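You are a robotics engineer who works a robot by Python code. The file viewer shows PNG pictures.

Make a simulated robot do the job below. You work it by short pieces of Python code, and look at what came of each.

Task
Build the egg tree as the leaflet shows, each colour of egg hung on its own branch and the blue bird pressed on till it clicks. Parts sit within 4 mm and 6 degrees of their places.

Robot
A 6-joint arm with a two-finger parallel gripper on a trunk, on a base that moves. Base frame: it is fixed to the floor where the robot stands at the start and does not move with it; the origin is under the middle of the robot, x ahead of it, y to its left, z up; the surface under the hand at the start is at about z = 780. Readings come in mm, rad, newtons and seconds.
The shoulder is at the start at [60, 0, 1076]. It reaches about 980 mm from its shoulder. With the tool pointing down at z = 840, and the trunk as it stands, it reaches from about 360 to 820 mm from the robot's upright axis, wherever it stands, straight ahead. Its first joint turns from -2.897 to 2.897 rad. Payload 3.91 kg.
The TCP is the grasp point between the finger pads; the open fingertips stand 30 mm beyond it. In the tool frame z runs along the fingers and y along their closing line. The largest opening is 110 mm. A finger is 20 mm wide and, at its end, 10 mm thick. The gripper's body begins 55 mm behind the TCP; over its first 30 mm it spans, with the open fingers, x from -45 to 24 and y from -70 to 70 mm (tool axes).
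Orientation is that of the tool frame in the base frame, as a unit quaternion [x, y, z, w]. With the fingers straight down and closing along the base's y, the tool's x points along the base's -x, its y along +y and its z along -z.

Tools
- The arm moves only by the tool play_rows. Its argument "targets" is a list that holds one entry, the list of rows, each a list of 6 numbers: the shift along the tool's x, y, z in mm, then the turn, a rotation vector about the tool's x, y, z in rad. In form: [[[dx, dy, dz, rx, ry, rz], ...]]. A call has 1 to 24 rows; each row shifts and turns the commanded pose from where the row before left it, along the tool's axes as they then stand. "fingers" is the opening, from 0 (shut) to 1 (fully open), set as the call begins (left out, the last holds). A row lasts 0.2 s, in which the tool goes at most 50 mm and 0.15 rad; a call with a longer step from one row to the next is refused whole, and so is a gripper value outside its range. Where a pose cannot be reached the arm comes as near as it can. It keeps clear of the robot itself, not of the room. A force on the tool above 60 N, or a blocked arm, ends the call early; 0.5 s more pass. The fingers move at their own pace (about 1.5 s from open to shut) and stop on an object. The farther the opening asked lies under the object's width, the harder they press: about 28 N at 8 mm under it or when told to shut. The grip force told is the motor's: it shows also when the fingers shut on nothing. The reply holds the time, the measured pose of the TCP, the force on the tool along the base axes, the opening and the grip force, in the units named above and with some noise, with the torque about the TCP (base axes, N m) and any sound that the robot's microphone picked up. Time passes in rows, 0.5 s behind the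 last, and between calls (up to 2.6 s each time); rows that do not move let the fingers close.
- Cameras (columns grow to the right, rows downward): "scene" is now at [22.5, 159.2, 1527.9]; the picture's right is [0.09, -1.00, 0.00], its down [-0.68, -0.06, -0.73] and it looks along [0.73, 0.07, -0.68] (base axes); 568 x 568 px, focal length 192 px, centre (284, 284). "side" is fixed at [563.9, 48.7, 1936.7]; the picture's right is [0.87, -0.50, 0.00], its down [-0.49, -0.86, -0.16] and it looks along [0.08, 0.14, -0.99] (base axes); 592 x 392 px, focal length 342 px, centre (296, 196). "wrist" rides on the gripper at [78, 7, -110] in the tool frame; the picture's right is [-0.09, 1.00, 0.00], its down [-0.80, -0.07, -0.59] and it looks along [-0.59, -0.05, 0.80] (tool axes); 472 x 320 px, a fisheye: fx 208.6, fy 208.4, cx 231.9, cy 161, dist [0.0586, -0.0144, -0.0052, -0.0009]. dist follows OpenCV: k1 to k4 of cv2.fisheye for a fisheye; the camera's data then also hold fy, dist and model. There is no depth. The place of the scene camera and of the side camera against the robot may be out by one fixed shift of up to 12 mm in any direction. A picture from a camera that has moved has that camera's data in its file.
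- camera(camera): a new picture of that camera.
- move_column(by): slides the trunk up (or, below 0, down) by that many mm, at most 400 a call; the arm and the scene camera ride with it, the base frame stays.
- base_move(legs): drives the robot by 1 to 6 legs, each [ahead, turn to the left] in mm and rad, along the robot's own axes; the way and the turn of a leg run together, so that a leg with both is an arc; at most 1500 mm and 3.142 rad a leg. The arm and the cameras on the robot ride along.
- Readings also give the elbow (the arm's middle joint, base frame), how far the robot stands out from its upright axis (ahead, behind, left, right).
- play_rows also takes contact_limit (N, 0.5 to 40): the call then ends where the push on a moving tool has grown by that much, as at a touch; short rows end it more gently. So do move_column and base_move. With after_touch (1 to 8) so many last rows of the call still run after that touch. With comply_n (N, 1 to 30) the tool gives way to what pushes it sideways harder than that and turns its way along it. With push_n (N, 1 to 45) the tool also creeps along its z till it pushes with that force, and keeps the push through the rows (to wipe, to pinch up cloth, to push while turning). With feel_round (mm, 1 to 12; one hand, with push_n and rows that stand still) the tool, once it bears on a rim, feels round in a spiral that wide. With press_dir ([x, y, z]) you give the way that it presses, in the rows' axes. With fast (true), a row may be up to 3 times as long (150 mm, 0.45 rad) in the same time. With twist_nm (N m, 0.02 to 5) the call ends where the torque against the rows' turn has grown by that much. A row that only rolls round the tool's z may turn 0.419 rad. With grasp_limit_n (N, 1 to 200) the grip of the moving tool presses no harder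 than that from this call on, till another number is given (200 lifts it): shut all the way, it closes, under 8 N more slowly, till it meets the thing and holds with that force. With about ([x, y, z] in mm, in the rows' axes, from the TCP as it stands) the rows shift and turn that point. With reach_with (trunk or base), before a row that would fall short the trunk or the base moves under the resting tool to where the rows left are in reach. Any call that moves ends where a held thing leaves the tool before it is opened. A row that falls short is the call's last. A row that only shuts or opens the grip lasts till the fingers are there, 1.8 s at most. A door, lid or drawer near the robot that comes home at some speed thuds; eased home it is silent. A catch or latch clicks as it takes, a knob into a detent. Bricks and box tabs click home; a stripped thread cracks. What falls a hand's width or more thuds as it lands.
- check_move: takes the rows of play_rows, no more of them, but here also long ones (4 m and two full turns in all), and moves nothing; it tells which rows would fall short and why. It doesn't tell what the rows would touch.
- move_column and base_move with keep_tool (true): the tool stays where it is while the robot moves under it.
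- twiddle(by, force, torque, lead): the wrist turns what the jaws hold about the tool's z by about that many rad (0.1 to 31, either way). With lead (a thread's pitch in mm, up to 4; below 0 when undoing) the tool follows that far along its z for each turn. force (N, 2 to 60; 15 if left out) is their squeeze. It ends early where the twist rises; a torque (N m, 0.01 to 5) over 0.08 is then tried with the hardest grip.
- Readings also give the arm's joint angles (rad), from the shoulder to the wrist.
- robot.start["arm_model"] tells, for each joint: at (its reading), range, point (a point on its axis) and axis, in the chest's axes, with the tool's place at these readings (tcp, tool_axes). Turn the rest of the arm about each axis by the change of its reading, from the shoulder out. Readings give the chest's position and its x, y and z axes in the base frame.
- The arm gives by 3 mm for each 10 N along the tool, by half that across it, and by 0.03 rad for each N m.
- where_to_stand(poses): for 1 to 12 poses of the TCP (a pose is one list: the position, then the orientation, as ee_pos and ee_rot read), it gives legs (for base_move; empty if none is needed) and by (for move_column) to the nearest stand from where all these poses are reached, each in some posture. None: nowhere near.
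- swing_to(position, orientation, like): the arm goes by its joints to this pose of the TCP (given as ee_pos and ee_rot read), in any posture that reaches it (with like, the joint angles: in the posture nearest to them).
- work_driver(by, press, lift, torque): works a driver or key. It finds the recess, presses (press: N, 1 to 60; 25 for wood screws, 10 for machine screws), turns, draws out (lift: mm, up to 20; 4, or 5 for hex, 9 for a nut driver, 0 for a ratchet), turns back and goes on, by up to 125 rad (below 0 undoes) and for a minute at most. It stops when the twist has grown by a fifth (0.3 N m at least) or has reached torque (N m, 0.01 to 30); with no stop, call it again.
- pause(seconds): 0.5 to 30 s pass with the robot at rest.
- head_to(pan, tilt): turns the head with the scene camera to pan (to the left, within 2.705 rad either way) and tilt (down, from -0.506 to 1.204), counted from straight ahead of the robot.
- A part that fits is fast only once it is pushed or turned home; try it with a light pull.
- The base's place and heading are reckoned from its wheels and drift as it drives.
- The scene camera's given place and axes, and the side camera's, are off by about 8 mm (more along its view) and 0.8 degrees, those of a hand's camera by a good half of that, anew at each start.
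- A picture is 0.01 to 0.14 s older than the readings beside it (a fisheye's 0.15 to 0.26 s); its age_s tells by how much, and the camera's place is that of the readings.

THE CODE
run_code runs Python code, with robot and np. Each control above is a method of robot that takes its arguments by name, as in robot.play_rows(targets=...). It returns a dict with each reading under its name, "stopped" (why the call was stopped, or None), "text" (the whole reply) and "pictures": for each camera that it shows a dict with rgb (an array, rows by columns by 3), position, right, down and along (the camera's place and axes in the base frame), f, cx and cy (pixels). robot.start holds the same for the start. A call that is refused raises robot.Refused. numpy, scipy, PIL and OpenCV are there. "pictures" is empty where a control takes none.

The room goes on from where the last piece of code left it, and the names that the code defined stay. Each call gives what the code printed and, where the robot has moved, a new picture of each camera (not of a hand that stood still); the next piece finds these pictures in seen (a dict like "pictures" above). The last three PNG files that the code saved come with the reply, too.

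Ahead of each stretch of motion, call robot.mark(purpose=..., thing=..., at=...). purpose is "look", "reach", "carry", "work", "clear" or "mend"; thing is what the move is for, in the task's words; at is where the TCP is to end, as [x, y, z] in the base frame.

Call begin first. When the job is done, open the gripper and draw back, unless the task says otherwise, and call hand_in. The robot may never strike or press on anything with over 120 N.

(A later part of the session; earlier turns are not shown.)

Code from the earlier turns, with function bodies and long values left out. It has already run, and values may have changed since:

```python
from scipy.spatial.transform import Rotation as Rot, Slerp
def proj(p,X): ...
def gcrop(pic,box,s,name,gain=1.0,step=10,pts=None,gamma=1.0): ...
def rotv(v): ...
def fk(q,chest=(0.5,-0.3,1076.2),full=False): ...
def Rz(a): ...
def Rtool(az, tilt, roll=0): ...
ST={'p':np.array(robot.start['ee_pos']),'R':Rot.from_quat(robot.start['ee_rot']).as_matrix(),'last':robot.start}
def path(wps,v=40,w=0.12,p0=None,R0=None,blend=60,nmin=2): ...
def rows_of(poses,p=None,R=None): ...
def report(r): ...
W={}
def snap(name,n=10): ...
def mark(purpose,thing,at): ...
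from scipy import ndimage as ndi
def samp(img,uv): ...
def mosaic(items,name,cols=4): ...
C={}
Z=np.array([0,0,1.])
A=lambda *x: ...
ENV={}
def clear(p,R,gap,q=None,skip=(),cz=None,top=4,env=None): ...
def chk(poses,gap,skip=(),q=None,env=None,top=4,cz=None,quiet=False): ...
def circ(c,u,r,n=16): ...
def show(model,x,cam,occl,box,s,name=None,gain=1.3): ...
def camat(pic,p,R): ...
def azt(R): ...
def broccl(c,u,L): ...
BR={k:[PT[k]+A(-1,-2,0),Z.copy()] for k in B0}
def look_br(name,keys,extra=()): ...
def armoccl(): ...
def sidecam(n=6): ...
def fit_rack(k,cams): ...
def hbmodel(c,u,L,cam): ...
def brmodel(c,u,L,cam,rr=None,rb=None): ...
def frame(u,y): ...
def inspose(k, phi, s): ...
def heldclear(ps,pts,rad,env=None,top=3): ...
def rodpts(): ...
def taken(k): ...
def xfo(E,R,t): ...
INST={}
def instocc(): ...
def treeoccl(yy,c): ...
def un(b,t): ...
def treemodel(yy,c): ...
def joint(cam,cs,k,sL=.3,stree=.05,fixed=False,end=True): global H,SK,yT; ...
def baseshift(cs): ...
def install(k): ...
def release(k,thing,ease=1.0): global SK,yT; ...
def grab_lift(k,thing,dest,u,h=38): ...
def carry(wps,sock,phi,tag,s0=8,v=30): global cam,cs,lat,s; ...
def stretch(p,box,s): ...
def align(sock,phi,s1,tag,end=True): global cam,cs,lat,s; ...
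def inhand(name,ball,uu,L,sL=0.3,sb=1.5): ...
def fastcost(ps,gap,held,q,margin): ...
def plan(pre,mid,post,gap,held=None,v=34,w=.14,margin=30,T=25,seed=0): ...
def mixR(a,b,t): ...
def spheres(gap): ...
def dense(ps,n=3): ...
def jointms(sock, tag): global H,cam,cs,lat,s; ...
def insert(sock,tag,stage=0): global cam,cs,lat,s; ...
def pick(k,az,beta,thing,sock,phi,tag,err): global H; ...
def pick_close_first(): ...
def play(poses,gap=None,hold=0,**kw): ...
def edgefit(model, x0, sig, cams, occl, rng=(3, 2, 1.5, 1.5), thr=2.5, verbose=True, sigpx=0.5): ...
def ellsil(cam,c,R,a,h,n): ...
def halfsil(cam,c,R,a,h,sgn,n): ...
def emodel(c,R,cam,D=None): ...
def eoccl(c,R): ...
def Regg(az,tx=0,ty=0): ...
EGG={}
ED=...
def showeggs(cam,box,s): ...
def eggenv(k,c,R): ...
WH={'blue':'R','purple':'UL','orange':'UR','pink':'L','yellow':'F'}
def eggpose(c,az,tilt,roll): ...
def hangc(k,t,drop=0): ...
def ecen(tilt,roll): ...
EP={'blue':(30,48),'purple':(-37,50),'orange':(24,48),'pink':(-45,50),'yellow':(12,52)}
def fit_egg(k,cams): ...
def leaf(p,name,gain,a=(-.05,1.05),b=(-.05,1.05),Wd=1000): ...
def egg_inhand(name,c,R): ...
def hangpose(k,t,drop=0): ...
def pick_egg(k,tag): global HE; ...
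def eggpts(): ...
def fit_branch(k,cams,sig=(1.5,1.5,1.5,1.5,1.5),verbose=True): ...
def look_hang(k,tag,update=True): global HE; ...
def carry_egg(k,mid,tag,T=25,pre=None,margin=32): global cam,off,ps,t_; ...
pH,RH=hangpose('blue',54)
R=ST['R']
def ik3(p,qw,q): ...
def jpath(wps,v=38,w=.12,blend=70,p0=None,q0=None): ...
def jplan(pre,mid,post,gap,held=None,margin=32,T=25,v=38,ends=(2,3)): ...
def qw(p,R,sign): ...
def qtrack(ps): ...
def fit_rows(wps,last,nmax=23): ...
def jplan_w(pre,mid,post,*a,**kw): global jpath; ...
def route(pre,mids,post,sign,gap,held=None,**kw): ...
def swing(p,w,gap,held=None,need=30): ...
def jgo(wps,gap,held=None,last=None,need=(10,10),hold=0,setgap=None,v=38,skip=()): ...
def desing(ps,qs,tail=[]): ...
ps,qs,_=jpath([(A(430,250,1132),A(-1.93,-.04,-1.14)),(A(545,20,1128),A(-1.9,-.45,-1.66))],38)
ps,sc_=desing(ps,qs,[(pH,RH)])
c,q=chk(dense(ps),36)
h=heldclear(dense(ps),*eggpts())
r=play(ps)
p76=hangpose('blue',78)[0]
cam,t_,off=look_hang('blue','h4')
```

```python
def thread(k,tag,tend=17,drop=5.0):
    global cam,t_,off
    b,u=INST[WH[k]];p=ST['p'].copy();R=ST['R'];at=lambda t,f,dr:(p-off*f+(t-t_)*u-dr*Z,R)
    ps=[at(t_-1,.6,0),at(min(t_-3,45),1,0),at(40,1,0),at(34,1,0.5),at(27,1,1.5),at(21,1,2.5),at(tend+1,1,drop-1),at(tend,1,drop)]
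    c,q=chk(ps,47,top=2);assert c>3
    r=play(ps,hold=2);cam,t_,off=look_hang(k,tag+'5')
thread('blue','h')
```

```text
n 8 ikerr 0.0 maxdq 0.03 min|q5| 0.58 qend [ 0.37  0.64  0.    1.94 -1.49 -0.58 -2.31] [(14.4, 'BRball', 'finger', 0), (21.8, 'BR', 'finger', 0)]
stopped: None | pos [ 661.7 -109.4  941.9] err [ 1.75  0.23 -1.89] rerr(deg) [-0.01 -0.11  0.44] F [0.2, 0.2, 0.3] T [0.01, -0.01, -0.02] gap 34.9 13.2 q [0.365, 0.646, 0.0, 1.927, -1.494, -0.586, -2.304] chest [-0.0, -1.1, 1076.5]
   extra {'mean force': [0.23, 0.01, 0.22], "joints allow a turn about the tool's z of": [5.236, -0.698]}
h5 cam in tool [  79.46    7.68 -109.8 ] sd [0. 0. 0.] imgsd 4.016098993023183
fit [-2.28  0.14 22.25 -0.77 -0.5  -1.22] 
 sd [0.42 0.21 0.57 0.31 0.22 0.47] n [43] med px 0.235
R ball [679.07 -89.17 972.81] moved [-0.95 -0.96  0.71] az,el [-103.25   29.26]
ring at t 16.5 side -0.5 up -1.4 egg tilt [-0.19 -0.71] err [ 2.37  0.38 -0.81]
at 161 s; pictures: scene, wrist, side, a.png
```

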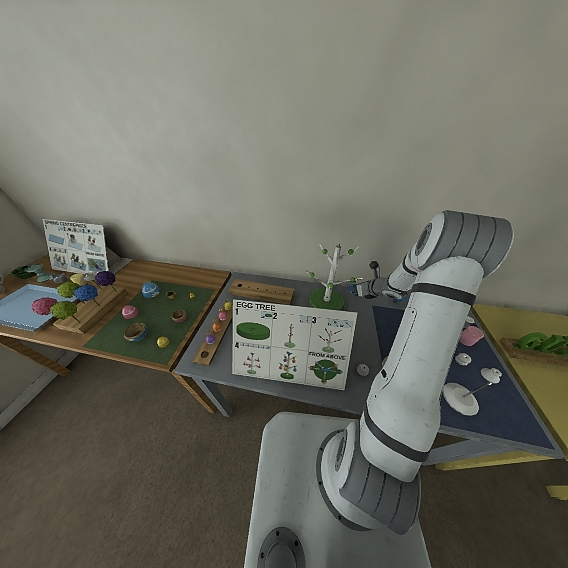

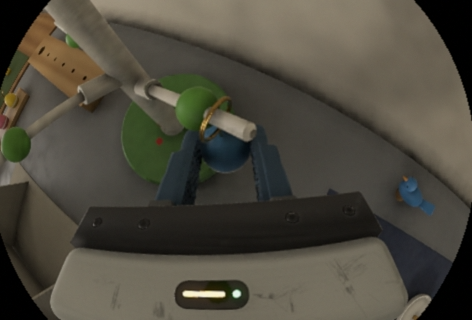

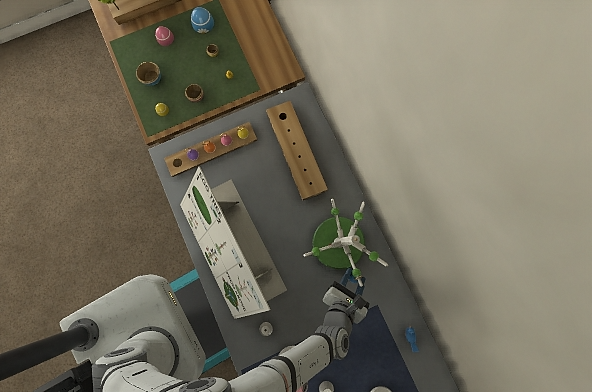

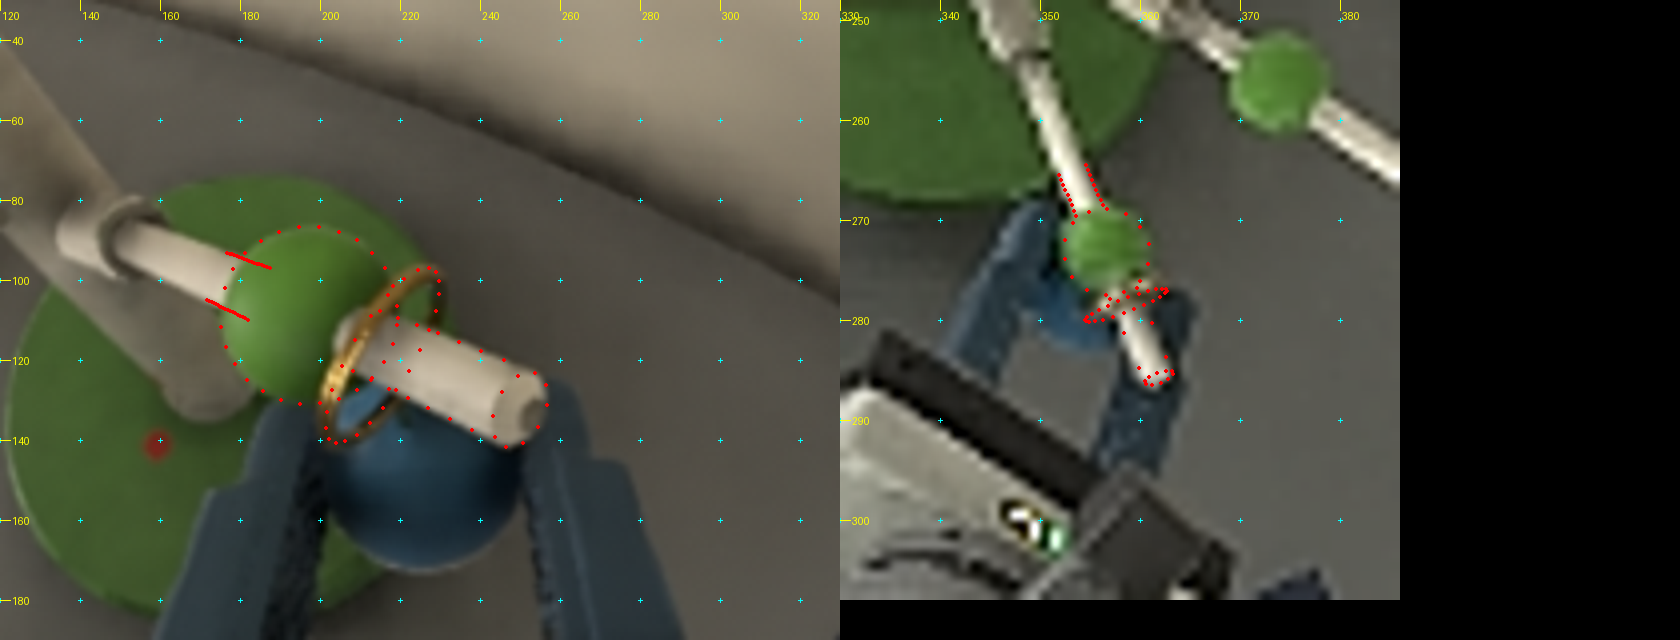

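```python
def let_egg(k,tag,down):
    R=ST['R'];p=ST['p']-down*Z;hz=R[:,2]*[1,1,0];hz/=np.linalg.norm(hz);out=p-46*hz+16*Z
    ENV.update(eggenv('E_'+k,hangc(k,14,6),Regg(np.degrees(np.arctan2(*INST[WH[k]][1][1::-1])))))
    ps=path([(out,R)],v=16,p0=p);c,q=chk(ps,54,skip=('E_'+k,'E_'+k+'top'));assert c>5
    mark('clear',k+' egg',out)
    if down>0.5: play([(p,R)])
    play([(p,R)],gap=54,hold=3);play(ps,hold=2)
    cam=look_br(tag+'6',BR);cs=sidecam();b,u=INST[WH[k]];az=np.degrees(np.arctan2(u[1],u[0]))
    b,u=fit_branch(WH[k],[cam,cs]);best=None
    x=edgefit(lambda x,c:emodel(x[:3],Regg(*x[3:6]),c),np.r_[hangc(k,14,6),az,0,0],[5,5,4,12,4,4],[cam,cs],lambda x,c:eoccl(x[:3],np.eye(3))+broccl(b,u,60)+c.get('held',[]),rng=(6,4,3,2,1.5))
    rc=x[:3]+ED[3]*Regg(*x[3:])[:,2];print('ring minus ball',rc-b)
    mosaic([gcrop(cam,(120,10,330,170),4,None,1.3,step=20,pts=proj(cam,emodel(x[:3],Regg(*x[3:]),cam)[0][::2])),gcrop(cs,(295,190,400,300),6,None,1.3)],'a.png',2)
let_egg('blue','h',2)
```

```text
n 5 ikerr 0.0 maxdq 0.03 min|q5| 0.59 qend [ 0.44  0.56  0.    2.03 -1.52 -0.62 -2.34] [(25.3, 'E_bluering', 'finger', 0), (26.8, 'BRball', 'finger', 0), (30.1, 'BR', 'finger', 0), (35.7, 'sR', 'finger', 0)]
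stopped: None | pos [ 660.6 -110.2  941.3] err [ 0.65 -0.57 -0.49] rerr(deg) [ 0.24 -0.05  0.42] F [-0.5, 0.2, -0.2] T [0.01, 0.02, -0.04] gap 34.9 13.3 q [0.368, 0.649, 0.0, 1.929, -1.489, -0.588, -2.313] chest [-0.0, -1.2, 1076.5]
   extra {"joints allow a turn about the tool's z of": [5.236, -0.698]}
stopped: None | pos [ 660.6 -110.1  941. ] err [ 0.65 -0.47 -0.79] rerr(deg) [ 0.24 -0.05  0.42] F [0.2, 1.0, 0.0] T [-0.04, 0.02, -0.02] gap 53.9 0.1 q [0.368, 0.649, 0.0, 1.929, -1.489, -0.588, -2.313] chest [-0.0, -1.1, 1076.5]
   extra {'mean force': [0.08, 0.08, 0.29], "joints allow a turn about the tool's z of": [5.236, -0.698]}
stopped: None | pos [ 620.1 -129.7  957.5] err [ 1.    1.08 -0.29] rerr(deg) [ 0.24 -0.05  0.42] F [0.5, 0.2, -0.6] T [0.0, 0.01, 0.02] gap 53.9 0.2 q [0.438, 0.567, 0.0, 2.028, -1.527, -0.627, -2.339] chest [-0.0, -1.0, 1076.5]
   extra {'mean force': [-0.07, 0.08, 0.04], "joints allow a turn about the tool's z of": [5.236, -0.698]}
h6 cam in tool [  78.52    6.15 -108.67] sd [0. 0. 0.] imgsd 4.805537299612439
R ball [678.62 -87.9  971.19] moved [-0.44  1.28 -1.62] az,el [-103.84   29.46]
fit [ 674.74  -96.89  920.24 -105.72    1.49    0.38] 
 sd [0.3  0.26 0.68 1.54 0.29 0.31] n [55, 11] med px 0.27
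ring minus ball [ -3.53 -10.37   2.3 ]
at 165 s; pictures: scene, wrist, side, a.png
```

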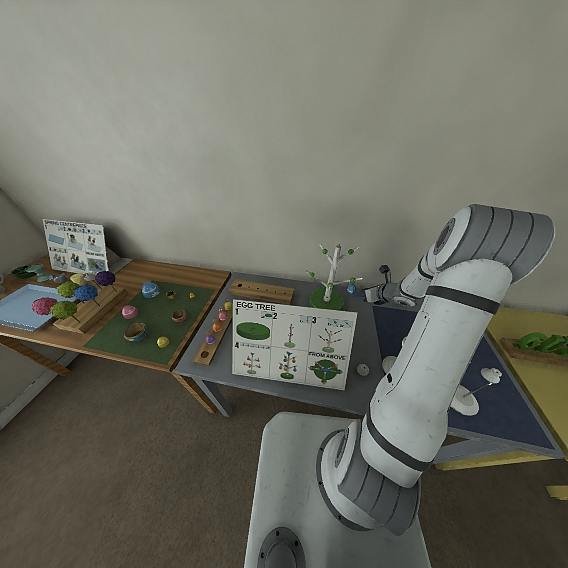

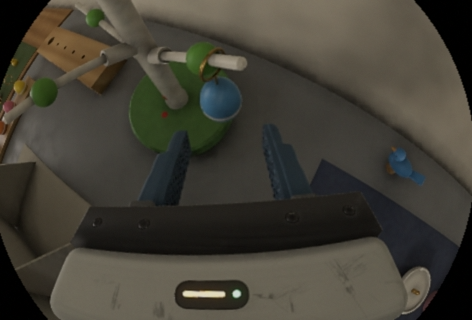

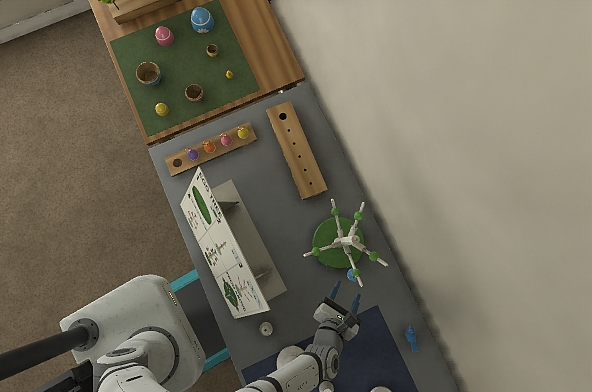

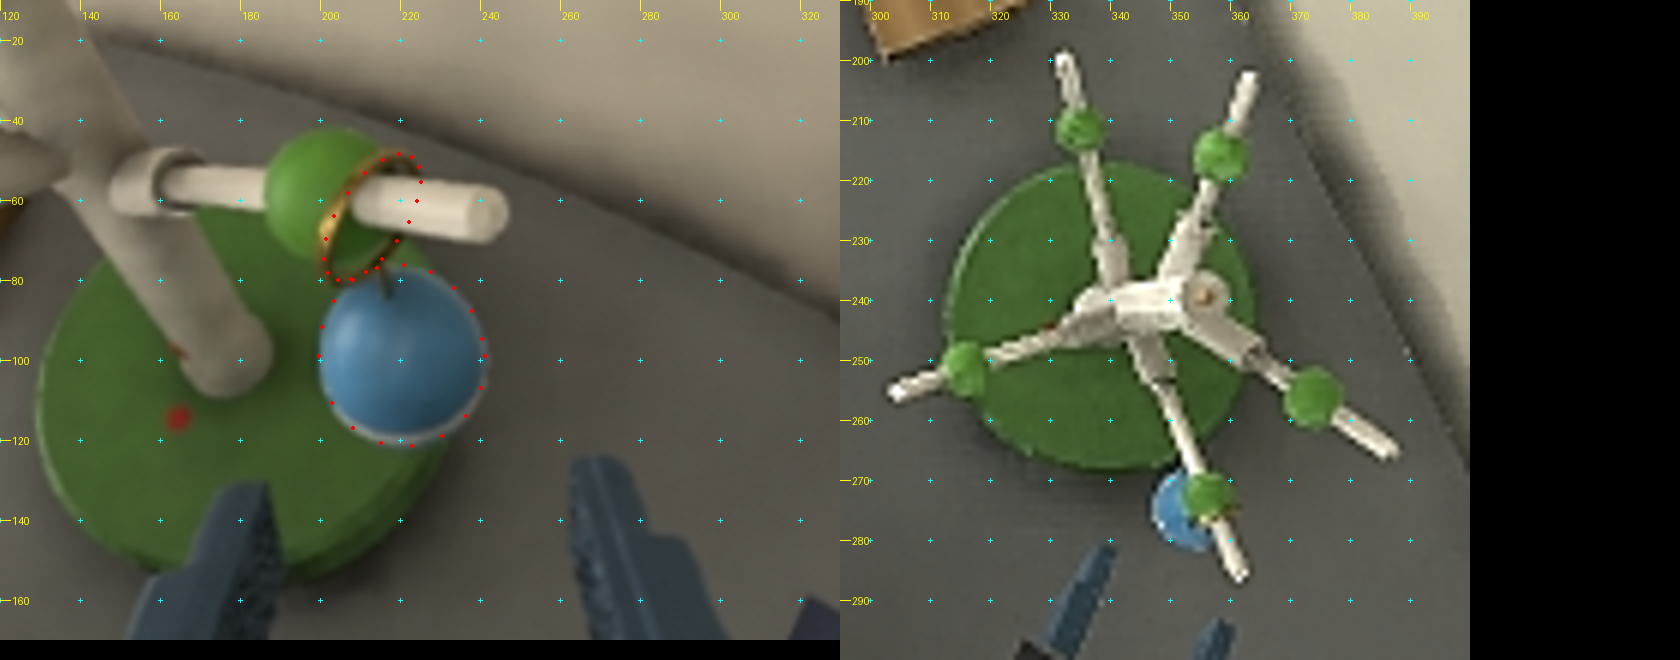

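```python
def route(pre,mids,post,sign,gap,held=None,**kw):
    s0=np.sign(ST['last']['joint angles'][5]);a=[(p,qw(p,R,s0)) for p,R in pre];b=[(p,qw(p,R,sign)) for p,R in post]
    a0=a[-1] if a else (ST['p'],np.array(ST['last']['joint angles'][4:]))
    P=np.array([a0[0]]+[A(*m) for m in mids]+[b[0][0]]);f=np.cumsum(np.linalg.norm(np.diff(P,axis=0),axis=1));f/=f[-1]
    wps=jplan_w(a,[(A(*m),a0[1]*(1-t)+b[0][1]*t) for m,t in zip(mids,f)],b,gap,held,**kw);ps,qs=fit_rows(wps,post[-1])
    if s0!=sign: ps,sc=desing(ps,qs);ps[-1]=post[-1];ok=sc>.65
    else: ok='every row' in robot.check_move(targets=[rows_of(ps[:24])])['text'] and np.abs(qs[:,5]).min()>.15
    c,q=chk(dense(ps),gap);cm,_=chk(dense(ps)[8:-8],gap,q=qs[2])
    h=heldclear(dense(ps[:-2]),*held,top=4) if held is not None else [(99,)];rw=np.array(rows_of(ps));mx=np.linalg.norm(rw[:,3:],axis=1).max();print(h,'rows',len(ps),'max turn',mx.round(3),ok)
    return ps,c,cm,h[0][0],ok and mx<.149
def reach_egg(k,mids,tag):
    global cam
    pE,RE=eggpose(EGG[k][:3],*EP[k],180);pre=pE-42*RE[:,2]+6*Z
    ps,c,cm,h,ok=route([],mids,[(pre-25*RE[:,2]+8*Z,RE),(pre,RE)],1,48,T=25,margin=42)
    assert c>12 and cm>25 and ok
    mark('reach',k+' egg',pE);r=play(ps,gap=47,hold=1);assert not r['stopped']
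    cam=look_br(tag+'1',BR);EGG[k]=fit_egg(k,[cam]);print('err',cam['tp']-ST['p']);showeggs(cam,(130,0,330,200),4).save('a.png')
for k in EGG:EGG[k][:2]+=A(-1,.7)*(k!='yellow')
reach_egg('purple',[(555,-20,1100),(450,420,1110)],'i')
```

```text
jplan 1346 2484 1219 [(array([ 569.,  -94., 1078.]), array([-1.08, -0.16, -2.16])), (array([ 481.,  447., 1112.]), array([-0.99,  1.01, -1.19]))]
bend score 0.9 -0.0 0
n 69 ikerr 0.0 maxdq 0.15 min|q5| 0.01 qend [-1.26  1.09  0.    1.26 -0.85  1.29 -0.77] [(20.8, 'purplering', 'finger', 68), (25.4, 'purpletop', 'finger', 68), (27.9, 'purple', 'finger', 68), (31.8, 'E_bluetop', 'finger', 0)]
n 53 ikerr 0.0 maxdq 0.15 min|q5| 0.01 qend [-1.25  0.93  0.    1.37 -0.86  1.27 -0.87] [(39.5, 'leaflet', 'finger', 38), (40.3, 'BF', 'finger', 8), (40.7, 'purplering', 'finger', 52), (61.6, 'BFball', 'finger', 7)]
[(99,)] rows 23 max turn 0.164 True
Traceback (most recent call last):
  File "code73", line 20, in <module>
    reach_egg('purple',[(555,-20,1100),(450,420,1110)],'i')
    ~~~~~~~~~^^^^^^^^^^^^^^^^^^^^^^^^^^^^^^^^^^^^^^^^^^^^^^
  File "code73", line 16, in reach_egg
    assert c>12 and cm>25 and ok
           ^^^^^^^^^^^^^^^^^^^^^
AssertionError
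at 165 s; pictures: scene, wrist, side
```

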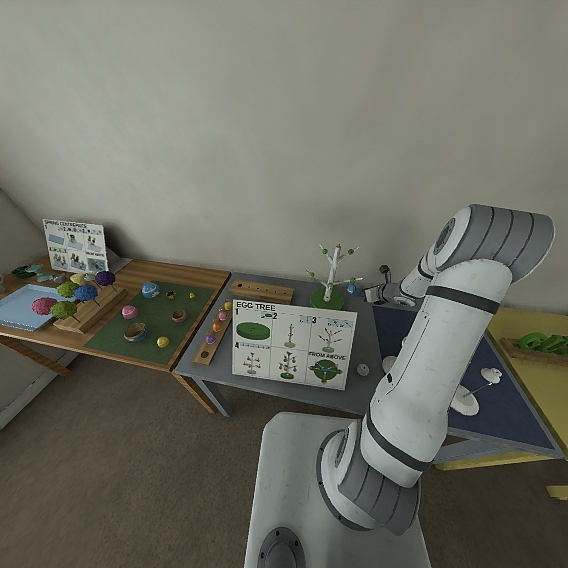

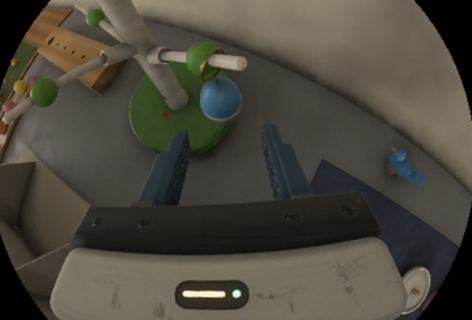

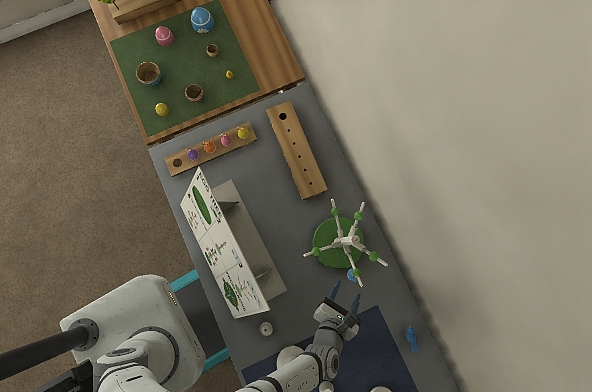

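```python
def fit_rows(wps,last,nmax=23):
    best=None
    for v in np.arange(36,49.1,1.):
        for w in(.16,.14,.125,.11,.095):
            ps,qs,_=jpath(wps,v,w=w);ps[-1]=last
            if np.linalg.norm(np.array(rows_of(ps))[:,3:],axis=1).max()<.14:
                if best is None or len(ps)<len(best[0]):best=(ps,qs)
                break
        if best and len(best[0])<=nmax:break
    return best
reach_egg('purple',[(560,-80,1085),(470,440,1112)],'i')
```

```text
jplan 1367 1337 1210 [(array([ 567., -104., 1070.]), array([-1.36, -0.36, -2.03])), (array([ 469.,  448., 1116.]), array([-0.98,  0.87, -1.27]))]
bend score 0.89 0.012 0
n 69 ikerr 0.0 maxdq 0.07 min|q5| 0.0 qend [-1.26  1.09  0.    1.26 -0.85  1.29 -0.77] [(20.8, 'purplering', 'finger', 68), (25.4, 'purpletop', 'finger', 68), (27.9, 'purple', 'finger', 68), (32.0, 'E_bluetop', 'finger', 0)]
n 53 ikerr 0.0 maxdq 0.07 min|q5| 0.0 qend [-1.25  0.91  0.    1.39 -0.86  1.24 -0.89] [(38.5, 'leaflet', 'finger', 38), (40.1, 'BF', 'finger', 7), (42.5, 'purplering', 'finger', 52), (63.7, 'BFball', 'finger', 7)]
[(99,)] rows 23 max turn 0.129 True
stopped: None | pos [382.9 537.1 858.6] err [-3.73  2.48 -1.79] rerr(deg) [0.04 0.15 0.34] F [0.5, -0.1, -0.6] T [0.01, 0.04, -0.03] gap 46.3 0.1 q [-1.269, 1.094, 0.0, 1.262, -0.85, 1.292, -0.768] chest [-0.1, -0.9, 1076.5]
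   extra {"joints allow a turn about the tool's z of": [3.665, -2.094]}
i1 cam in tool [  78.      5.39 -110.08] sd [0. 0. 0.] imgsd 2.3899773443422765
fit [426.19 505.04 808.1   82.91  -0.36  -1.25] 
 sd [0.27 0.19 0.55 0.88 0.24 0.4 ] n [60] med px 0.235
err [-3.12  3.08 -1.12]
at 170 s; pictures: scene, wrist, side, a.png
```

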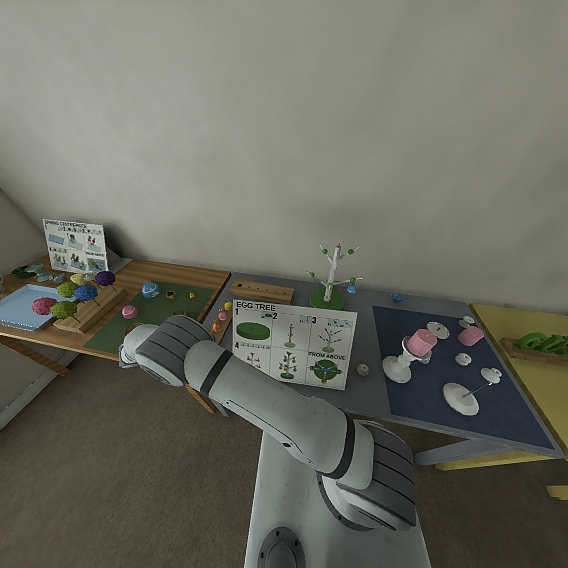

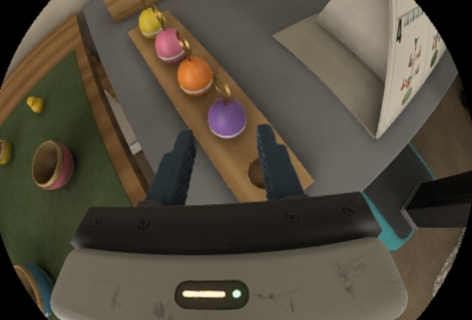

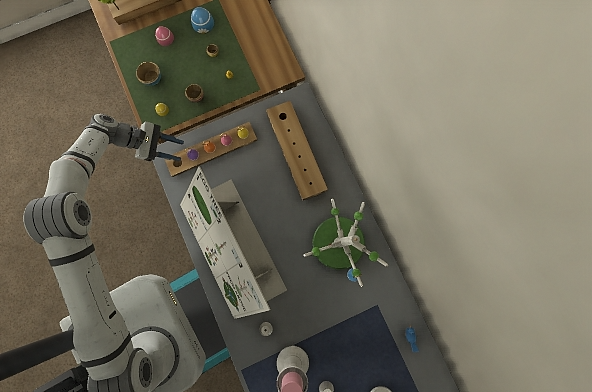

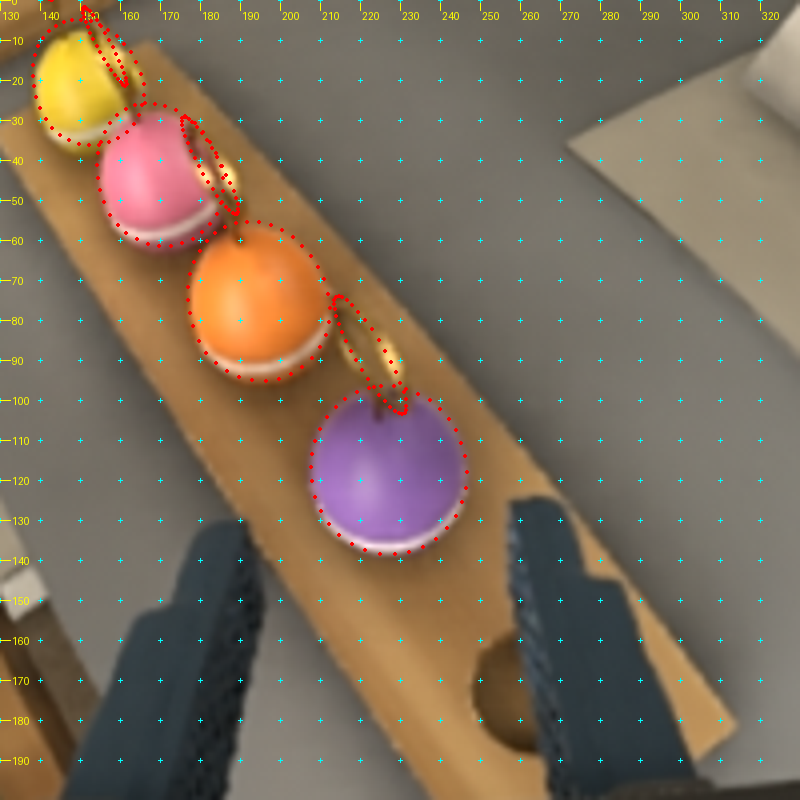

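```python
ST['R']=rotv(np.radians([0.08,0.08,0.3]))@ST['R'];ST['p']=ST['p']+A(-2.8,1.2,-1.1)
pick_egg('purple','i')
def carry_egg(k,mids,tag,sign=1,pre=(0,0,25),margin=42):
    global cam,t_,off
    pH,RH=hangpose(k,54,1.5)
    ps,c,cm,h,ok=route([(ST['p']+A(*pre),ST['R'])],mids,[(hangpose(k,74,1.5)[0],RH),(pH,RH)],sign,36,eggpts(),T=25,margin=margin)
    assert c>8 and cm>16 and h>12 and ok
    r=play(ps,hold=2 if len(ps)<23 else 1);assert not r['stopped'];cam,t_,off=look_hang(k,tag+'4')
carry_egg('purple',[(520,500,1000),(740,220,1075)],'i',pre=(-6,4,30))
```

```text
n 6 ikerr 0.0 maxdq 0.02 min|q5| 1.22 qend [-1.21  1.13  0.    1.29 -0.9   1.22 -0.74] [(19.9, 'orange', 'finger', 5), (21.4, 'table', 'finger', 5), (22.1, 'purplering', 'finger', 2), (24.4, 'orangetop', 'finger', 5)]
stopped: None | pos [414.6 511.  828.7] err [ 0.9  -2.47  1.4 ] rerr(deg) [-0.    0.06 -0.21] F [0.9, -0.3, -0.6] T [0.02, 0.03, 0.01] gap 46.3 0.0 q [-1.208, 1.122, 0.0, 1.306, -0.897, 1.218, -0.735] chest [-0.1, -1.0, 1076.5]
   extra {"joints allow a turn about the tool's z of": [3.665, -2.269]}
i2 cam in tool [  78.96    6.51 -108.72] sd [0. 0. 0.] imgsd 3.2267348039645656
fit [424.34 506.04 809.68  87.01   0.4   -0.53] 
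 sd [0.21 0.14 0.52 0.63 0.16 0.36] n [58] med px 0.42
egg in tool [-8.47 -1.46 20.31]
Traceback (most recent call last):
  File "code75", line 3, in <module>
    pick_egg('purple','i')
    ~~~~~~~~^^^^^^^^^^^^^^
  File "code62", line 21, in pick_egg
    dlt=ct-ecen(1,180);assert np.linalg.norm(dlt)<5;dw=RE@dlt;dw[2]=max(dw[2],-1.0)
                              ^^^^^^^^^^^^^^^^^^^^^
AssertionError
at 172 s; pictures: scene, wrist, side
```

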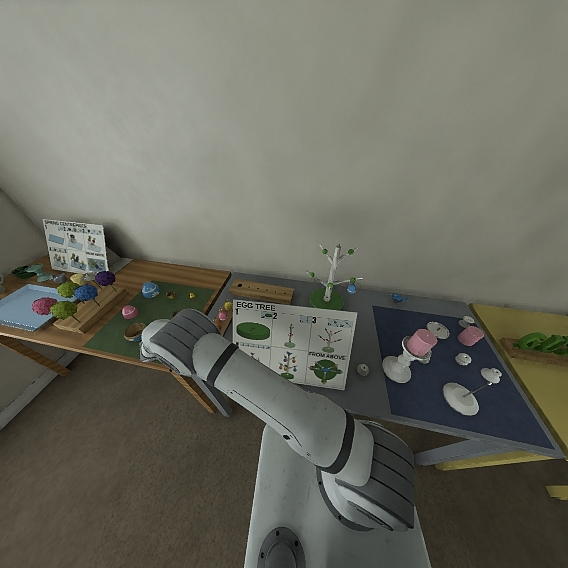

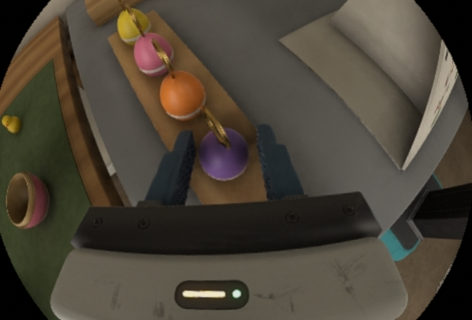

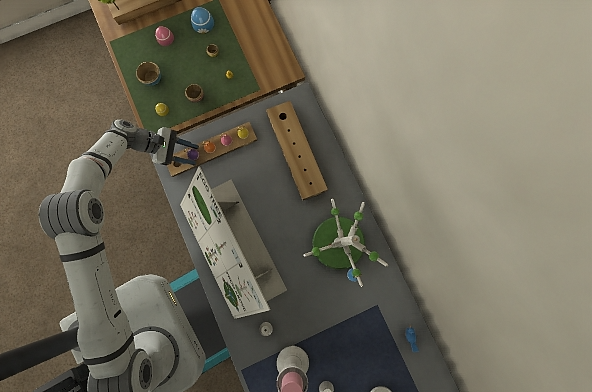

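```python
def grip_egg(k,tag):
    global HE
    cam=C[tag+'2'];RE=ST['R'];x=fit_egg(k,[cam]);ct=cam['tR'].T@(x[:3]-cam['tp']);print('egg in tool',ct)
    dlt=ct-ecen(1,180);assert np.linalg.norm(dlt)<8;dw=RE@dlt;dw[2]=max(dw[2],-1.0);p=ST['p']+dw
    if np.linalg.norm(dlt)>4: play([(p,RE)])
    r=play([(p,RE)],gap=0,hold=5,grasp_limit_n=14);assert 31<r['finger_gap']<38
    HE={'c':ecen(1,180),'R':RE.T@Regg(83.8)}
    mark('carry',k+' egg',hangpose(k,15,5)[0]);r=play([(p+t*Z,RE) for t in(2,6,12,20,28,34)],hold=1)
    snap(tag+'3');HE,im=egg_inhand(tag+'3',HE['c'],HE['R']);HE,im=egg_inhand(tag+'3',HE['c'],HE['R']);im.save('b.png')
    EGG.pop(k)
    for n in(k,k+'top',k+'ring'):ENV.pop(n)
def pick_egg(k,tag):
    pE,RE=eggpose(EGG[k][:3],*EP[k],180);err=0.3*(C[tag+'1']['tp']-ST['p'])
    ps=path([(pE-err-6*RE[:,2]+1*Z,RE)],v=14)+[(pE-err,RE)];c,q=chk(ps,47,skip=(k,k+'top','eggrack'));assert c>6
    r=play(ps,hold=1);assert np.linalg.norm(r['wrist_force'])<4
    look_br(tag+'2',BR);grip_egg(k,tag)
def carry_egg(k,mids,tag,sign=1,pre=(0,0,25),margin=42):
    global cam,t_,off
    pH,RH=hangpose(k,54,1.5)
    ps,c,cm,h,ok=route([(ST['p']+A(*pre),ST['R'])],mids,[(hangpose(k,74,1.5)[0],RH),(pH,RH)],sign,36,eggpts(),T=25,margin=margin)
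    assert c>8 and cm>16 and h>12 and ok
    r=play(ps,hold=2 if len(ps)<23 else 1);assert not r['stopped'];cam,t_,off=look_hang(k,tag+'4')
grip_egg('purple','i')
carry_egg('purple',[(520,500,1000),(740,220,1075)],'i',pre=(-6,4,30))
```

```text
fit [424.34 506.04 809.68  87.01   0.4   -0.53] 
 sd [0.21 0.14 0.52 0.63 0.16 0.36] n [58] med px 0.42
egg in tool [-8.47 -1.46 20.31]
stopped: None | pos [411.4 515.2 828.5] err [ 1.43 -2.9   1.54] rerr(deg) [-0.    0.06 -0.21] F [0.1, 0.3, 0.3] T [-0.02, 0.0, 0.02] gap 46.3 0.1 q [-1.216, 1.129, 0.0, 1.29, -0.89, 1.227, -0.738] chest [-0.1, -1.0, 1076.5]
   extra {"joints allow a turn about the tool's z of": [3.665, -2.269]}
stopped: None | pos [411.3 515.3 828.5] err [ 1.33 -2.8   1.54] rerr(deg) [-0.    0.06 -0.21] F [-1.8, -0.4, 0.5] T [-0.03, 0.03, -0.04] gap 35.7 14.0 q [-1.216, 1.131, 0.0, 1.288, -0.89, 1.229, -0.738] chest [-0.2, -1.1, 1076.5]
   extra {'mean force': [-0.19, -0.21, 0.54], "joints allow a turn about the tool's z of": [3.665, -2.269]}
stopped: None | pos [409.9 515.3 861. ] err [-0.07 -2.8   0.04] rerr(deg) [ 0.09  0.03 -0.16] F [0.4, -0.2, 0.1] T [-0.04, 0.0, 0.03] gap 35.7 13.1 q [-1.216, 1.066, 0.0, 1.318, -0.88, 1.25, -0.766] chest [-0.1, -1.0, 1076.5]
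   extra {"joints allow a turn about the tool's z of": [3.665, -2.094]}
i3 cam in tool [  79.8     6.83 -108.8 ] sd [0. 0. 0.] imgsd 2.8972607756872732
fit [-3.45  0.21 22.86 -2.78  1.04 -5.57] 
 sd [0.38 0.13 0.56 0.51 0.17 0.52] n [46] med px 0.25
fit [-2.77  0.17 21.95 -2.25  0.11  0.26] 
 sd [0.39 0.14 0.57 0.42 0.15 0.55] n [48] med px 0.245
jplan 1614 1152 852 [(array([ 468.,  482., 1016.]), array([-0.48,  1.71, -0.98])), (array([ 731.,  198., 1057.]), array([-0.76,  1.54, -1.28]))]
n 66 ikerr 0.0 maxdq 0.03 min|q5| 1.25 qend [-0.32  0.96  0.    0.91 -0.8   1.39 -1.36] [(12.1, 'BULball', 'finger', 65), (17.1, 'BUL', 'finger', 65), (18.8, 'wall', 'body', 62), (34.0, 'orangering', 'finger', 0)]
n 50 ikerr 0.0 maxdq 0.03 min|q5| 1.42 qend [-0.39  1.    0.    0.82 -0.78  1.49 -1.36] [(39.2, 'wall', 'body', 49), (42.2, 'orangering', 'finger', 0), (43.8, 'leaflet', 'body', 22), (49.0, 'BULball', 'finger', 49)]
[(28.6, 'BUL', 59), (30.5, 'eggrack', 0), (35.3, 'orangering', 0), (37.8, 'orangetop', 0)] rows 22 max turn 0.134 True
stopped: None | pos [ 775.5   86.5 1060.9] err [-1.56 -0.17  1.92] rerr(deg) [ 0.01  0.1  -0.11] F [-0.3, -0.4, -0.1] T [0.01, 0.03, 0.0] gap 35.7 13.9 q [-0.323, 0.953, 0.0, 0.911, -0.801, 1.396, -1.36] chest [0.1, -1.0, 1076.5]
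   extra {'mean force': [-0.39, 0.19, -0.32], "joints allow a turn about the tool's z of": [4.363, -1.571]}
i4 cam in tool [  78.42    6.07 -109.34] sd [0. 0. 0.] imgsd 4.417417367666249
fit [-3.11  0.42 22.13 -0.8   0.5   0.95] 
 sd [0.44 0.15 0.59 0.47 0.16 0.62] n [49] med px 0.385
UL ball [ 747.87   42.69 1066.95] moved [ 1.05  0.13 -0.69] az,el [42.38 31.22]
ring at t 51.7 side 1.9 up 3.1 egg tilt [-0.1   0.96] err [-0.87 -0.56  2.46]
at 181 s; pictures: scene, wrist, side, b.png, a.png
```

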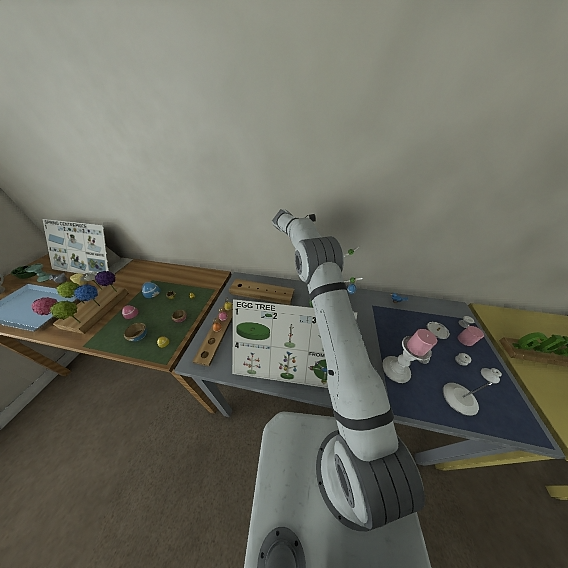

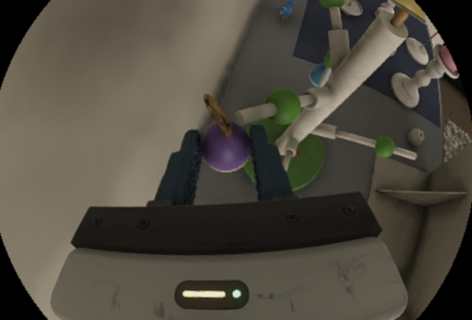

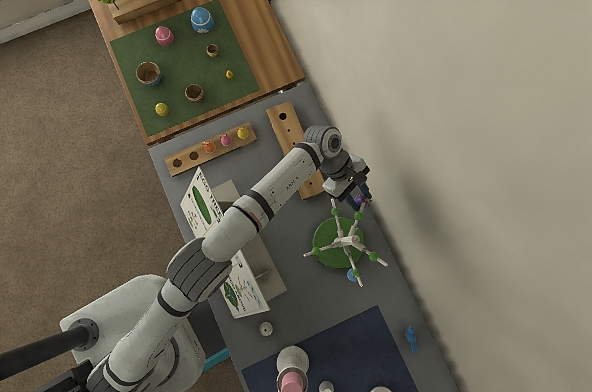

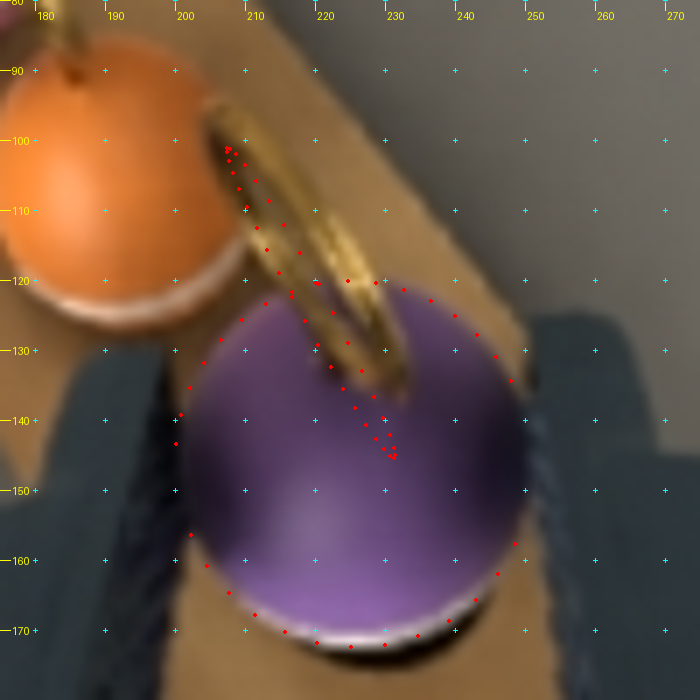

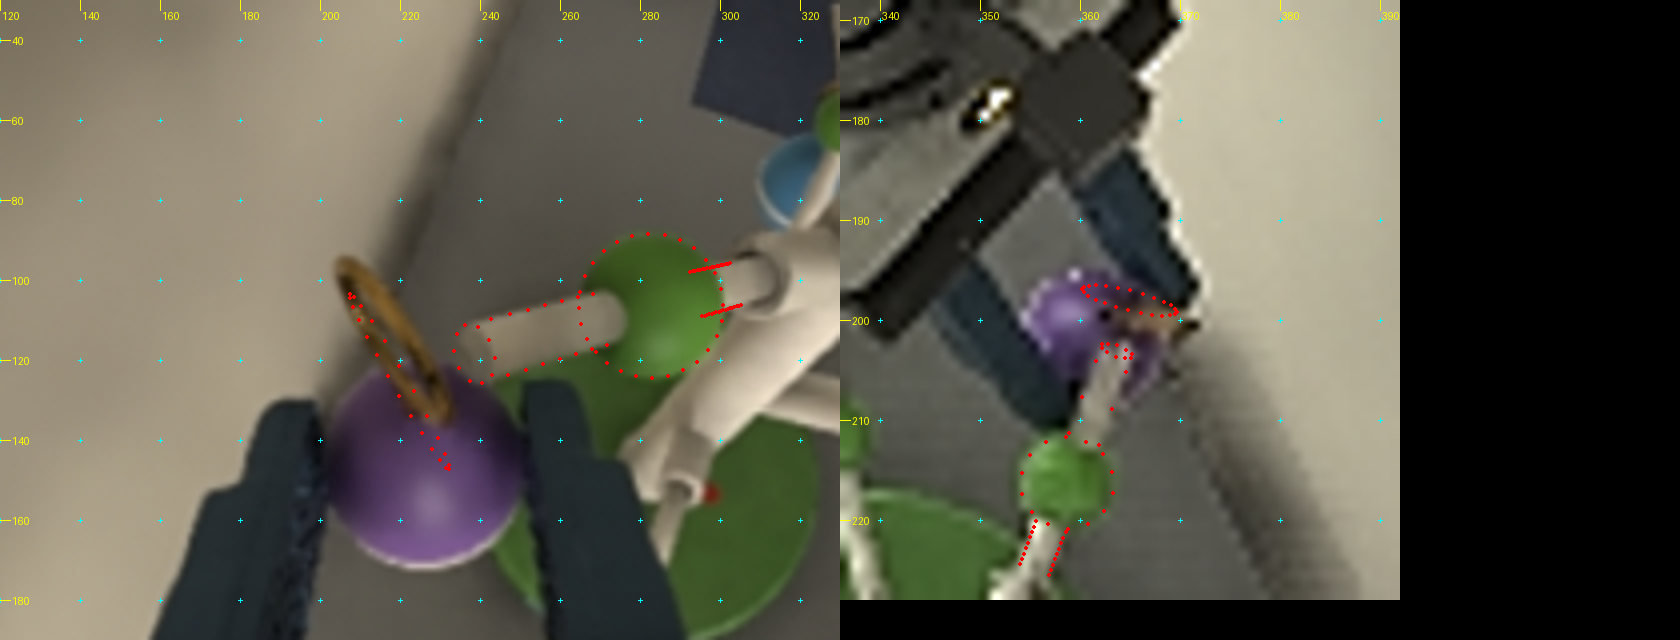

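```python
def ringscore(cam,c,R):
    P,_,T=circ(c+ED[3]*R[:,2],R[:,0],ED[4],48);uv=proj(cam,P);t=proj(cam,P+.1*T)-uv;t/=np.linalg.norm(t,axis=1,keepdims=True);n=np.c_[-t[:,1],t[:,0]]
    n*=np.sign(((uv-uv.mean(0))*n).sum(1))[:,None];I=cam['rgb'];a=samp(I,uv);o=samp(I,uv+4*n);i=samp(I,uv-4*n)
    gold=np.exp(-((a[:,1]/(a[:,0]+1)-.74)/.13)**2-((a[:,2]/(a[:,0]+1)-.36)/.18)**2)
    con=lambda b:np.minimum(1,np.linalg.norm(a-b,axis=1)/(0.25*np.linalg.norm(b,axis=1)+5))
    return (gold*(0.4+con(o)+0.4*con(i))).mean()
def egg_inhand(name,c,R,search=True):
    cam=camat(W[name],np.zeros(3),np.eye(3));oc=lambda x,cm:eoccl(x[:3],R)
    body=lambda x,cm:[a[:36] for a in emodel(x[:3],R,cm)]
    c=edgefit(body,c*[1,0,1],[1.2,.4,1.2],[cam],oc,rng=(4,2,1.5),verbose=False)
    if search:
        cand=[(ringscore(cam,c,rotv(np.radians([0,a,0]))@rotv(np.radians(b)*np.cross([0,1,0],R[:,2]))@R@Rz(g)),a,b,g) for a in np.arange(-12,12.1,1) for b in(-3,-2,-1,0,1,2,3) for g in(-9,-6,-3,0,3,6,9)]
        sc,a,b,g=max(cand);R=rotv(np.radians([0,a,0]))@rotv(np.radians(b)*np.cross([0,1,0],R[:,2]))@R@Rz(g);print('ring search',round(sc,2),a,b,g,'centre',c)
    m=lambda x,cm:emodel(x[:3],R@rotv(np.radians(x[3:])),cm)
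    x=edgefit(m,np.r_[c,0,0,0],[.4,.2,.4,.7,.7,1.5],[cam],oc,rng=(1.5,1.5),verbose=False)
    return {'c':x[:3],'R':R@rotv(np.radians(x[3:]))},show(m,x,cam,oc,(175,80,275,180),6)
def look_hang(k,tag,refit=True):
    global HE
    cam=look_br(tag,BR)
    if refit: HE,im=egg_inhand(tag,HE['c'],HE['R'])
    c=cam['tp']+cam['tR']@HE['c'];R=cam['tR']@HE['R']
    cam['held']=eoccl(c,R)+[eggenv('e',c,R)['ering']];cs=sidecam();b,u=fit_branch(WH[k],[cam,cs]);INST[WH[k]]=(b,u)
    rc=c+ED[3]*R[:,2];hd=u*[1,1,0];hd/=np.linalg.norm(hd);t=(rc-b)@hd/(u@hd);off=rc-b-t*u
    print('ring at t',round(t,1),'side',round(off@np.cross(Z,hd),1),'up',round(off[2],1),'egg tilt',np.degrees(R[:2,2]),'ring turn',np.degrees(np.cross(hd,R[:,0])[2]).round(1),'err',cam['tp']-ST['p'])
    pts=lambda cm:proj(cm,np.r_[brmodel(b,u,30,cm)[0],circ(b+38.5*u,u,4,10)[0],circ(rc,R[:,0],ED[4],24)[0]]);uv=proj(cs,rc).astype(int)
    mosaic([gcrop(cam,(120,30,330,190),4,None,1.3,pts=pts(cam),step=20),gcrop(cs,(uv[0]-28,uv[1]-30,uv[0]+28,uv[1]+30),10,None,1.3,pts=pts(cs))],'a.png',2)
    return cam,t,off
HE={'c':ecen(1,180),'R':Rtool(*EP['purple'],180).T@Regg(83.8)}
cam,t_,off=look_hang('purple','i4')
```

```text
i4 cam in tool [  78.42    6.07 -109.34] sd [0. 0. 0.] imgsd 3.1378811533334354
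ring search 1.26 1.0 -1 -3 centre [-4.58  0.22 23.97]
UL ball [ 747.87   42.68 1066.93] moved [ 0.01 -0.01 -0.03] az,el [42.13 30.59]
ring at t 49.2 side -2.1 up 2.3 egg tilt [ 1.42 -3.48] ring turn 4.2 err [-0.87 -0.56  2.46]
at 181 s; pictures: a.png
```

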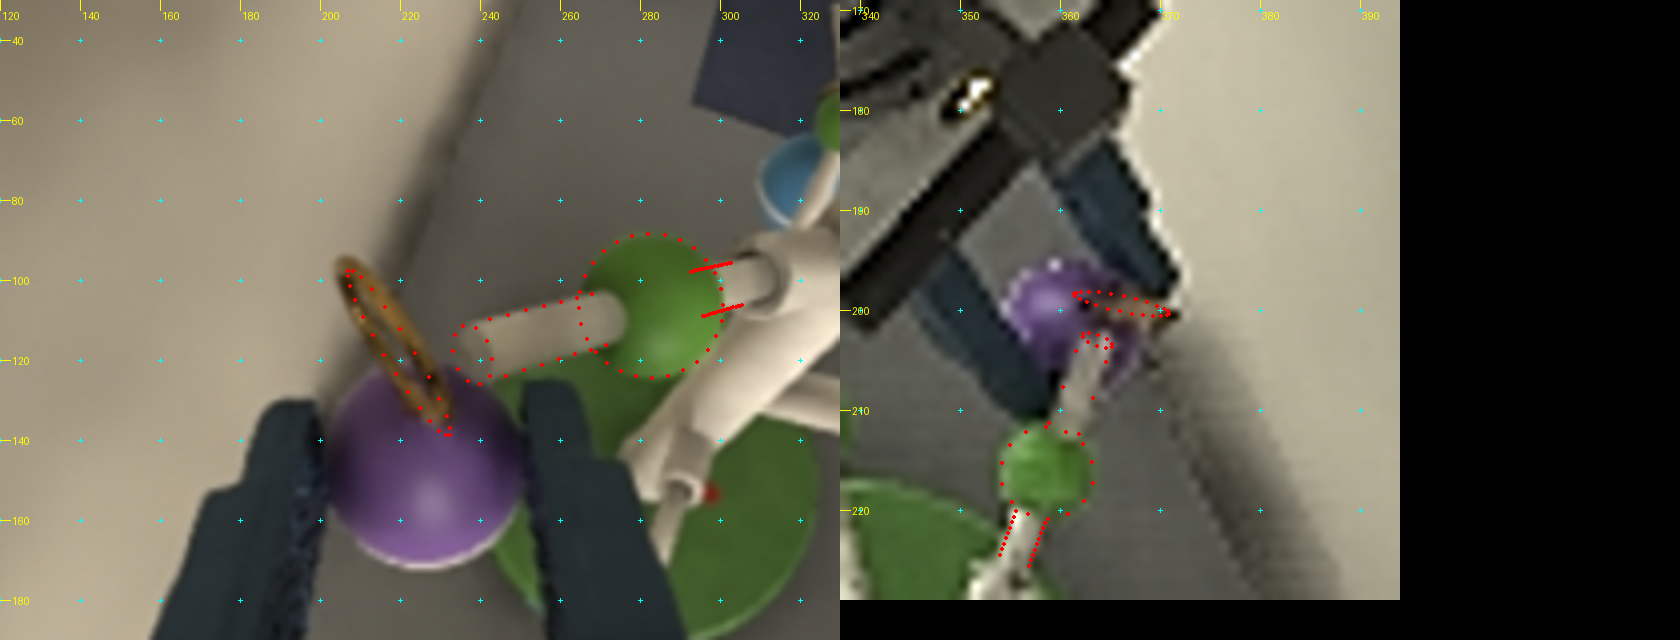

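```python
def thread(k,tag,tend=16,drop=5.0):
    global cam,t_,off
    b,u=INST[WH[k]];p=ST['p'].copy();R=ST['R'];at=lambda t,f,dr:(p-off*f+(t-t_)*u-dr*Z,R)
    ps=[at(t_-1,.6,0),at(min(t_-3,45),1,0),at(40,1,0),at(34,1,0.5),at(27,1,1.5),at(21,1,2.5),at(tend+1,1,drop-1),at(tend,1,drop)]
    c,q=chk(ps,47,top=2);assert c>3
    r=play(ps,hold=2);cam,t_,off=look_hang(k,tag+'5',refit=False)
off=off+0.7*np.cross(INST['UL'][1],Z)
thread('purple','i')
```

```text
n 8 ikerr 0.0 maxdq 0.04 min|q5| 1.29 qend [-0.31  0.89  0.    1.11 -0.83  1.29 -1.27] [(10.8, 'BULball', 'finger', 0), (17.4, 'sUL', 'finger', 5)]
stopped: None | pos [ 753.5   67.4 1036.3] err [-0.53 -2.08  1.55] rerr(deg) [-0.02  0.07 -0.17] F [0.7, -0.3, 0.3] T [0.01, 0.01, -0.02] gap 35.7 13.2 q [-0.307, 0.885, 0.0, 1.11, -0.826, 1.297, -1.271] chest [-0.0, -1.1, 1076.5]
   extra {'mean force': [-0.07, 0.17, -0.07], "joints allow a turn about the tool's z of": [4.189, -1.745]}
i5 cam in tool [  78.21    6.25 -109.99] sd [0. 0. 0.] imgsd 5.633447701845204
UL ball [ 749.29   42.75 1066.73] moved [ 1.41  0.07 -0.2 ] az,el [41.75 29.28]
ring at t 14.1 side -0.2 up -3.8 egg tilt [ 1.32 -3.48] ring turn 4.5 err [ 0.14 -2.13  2.24]
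at 183 s; pictures: scene, wrist, side, a.png
```

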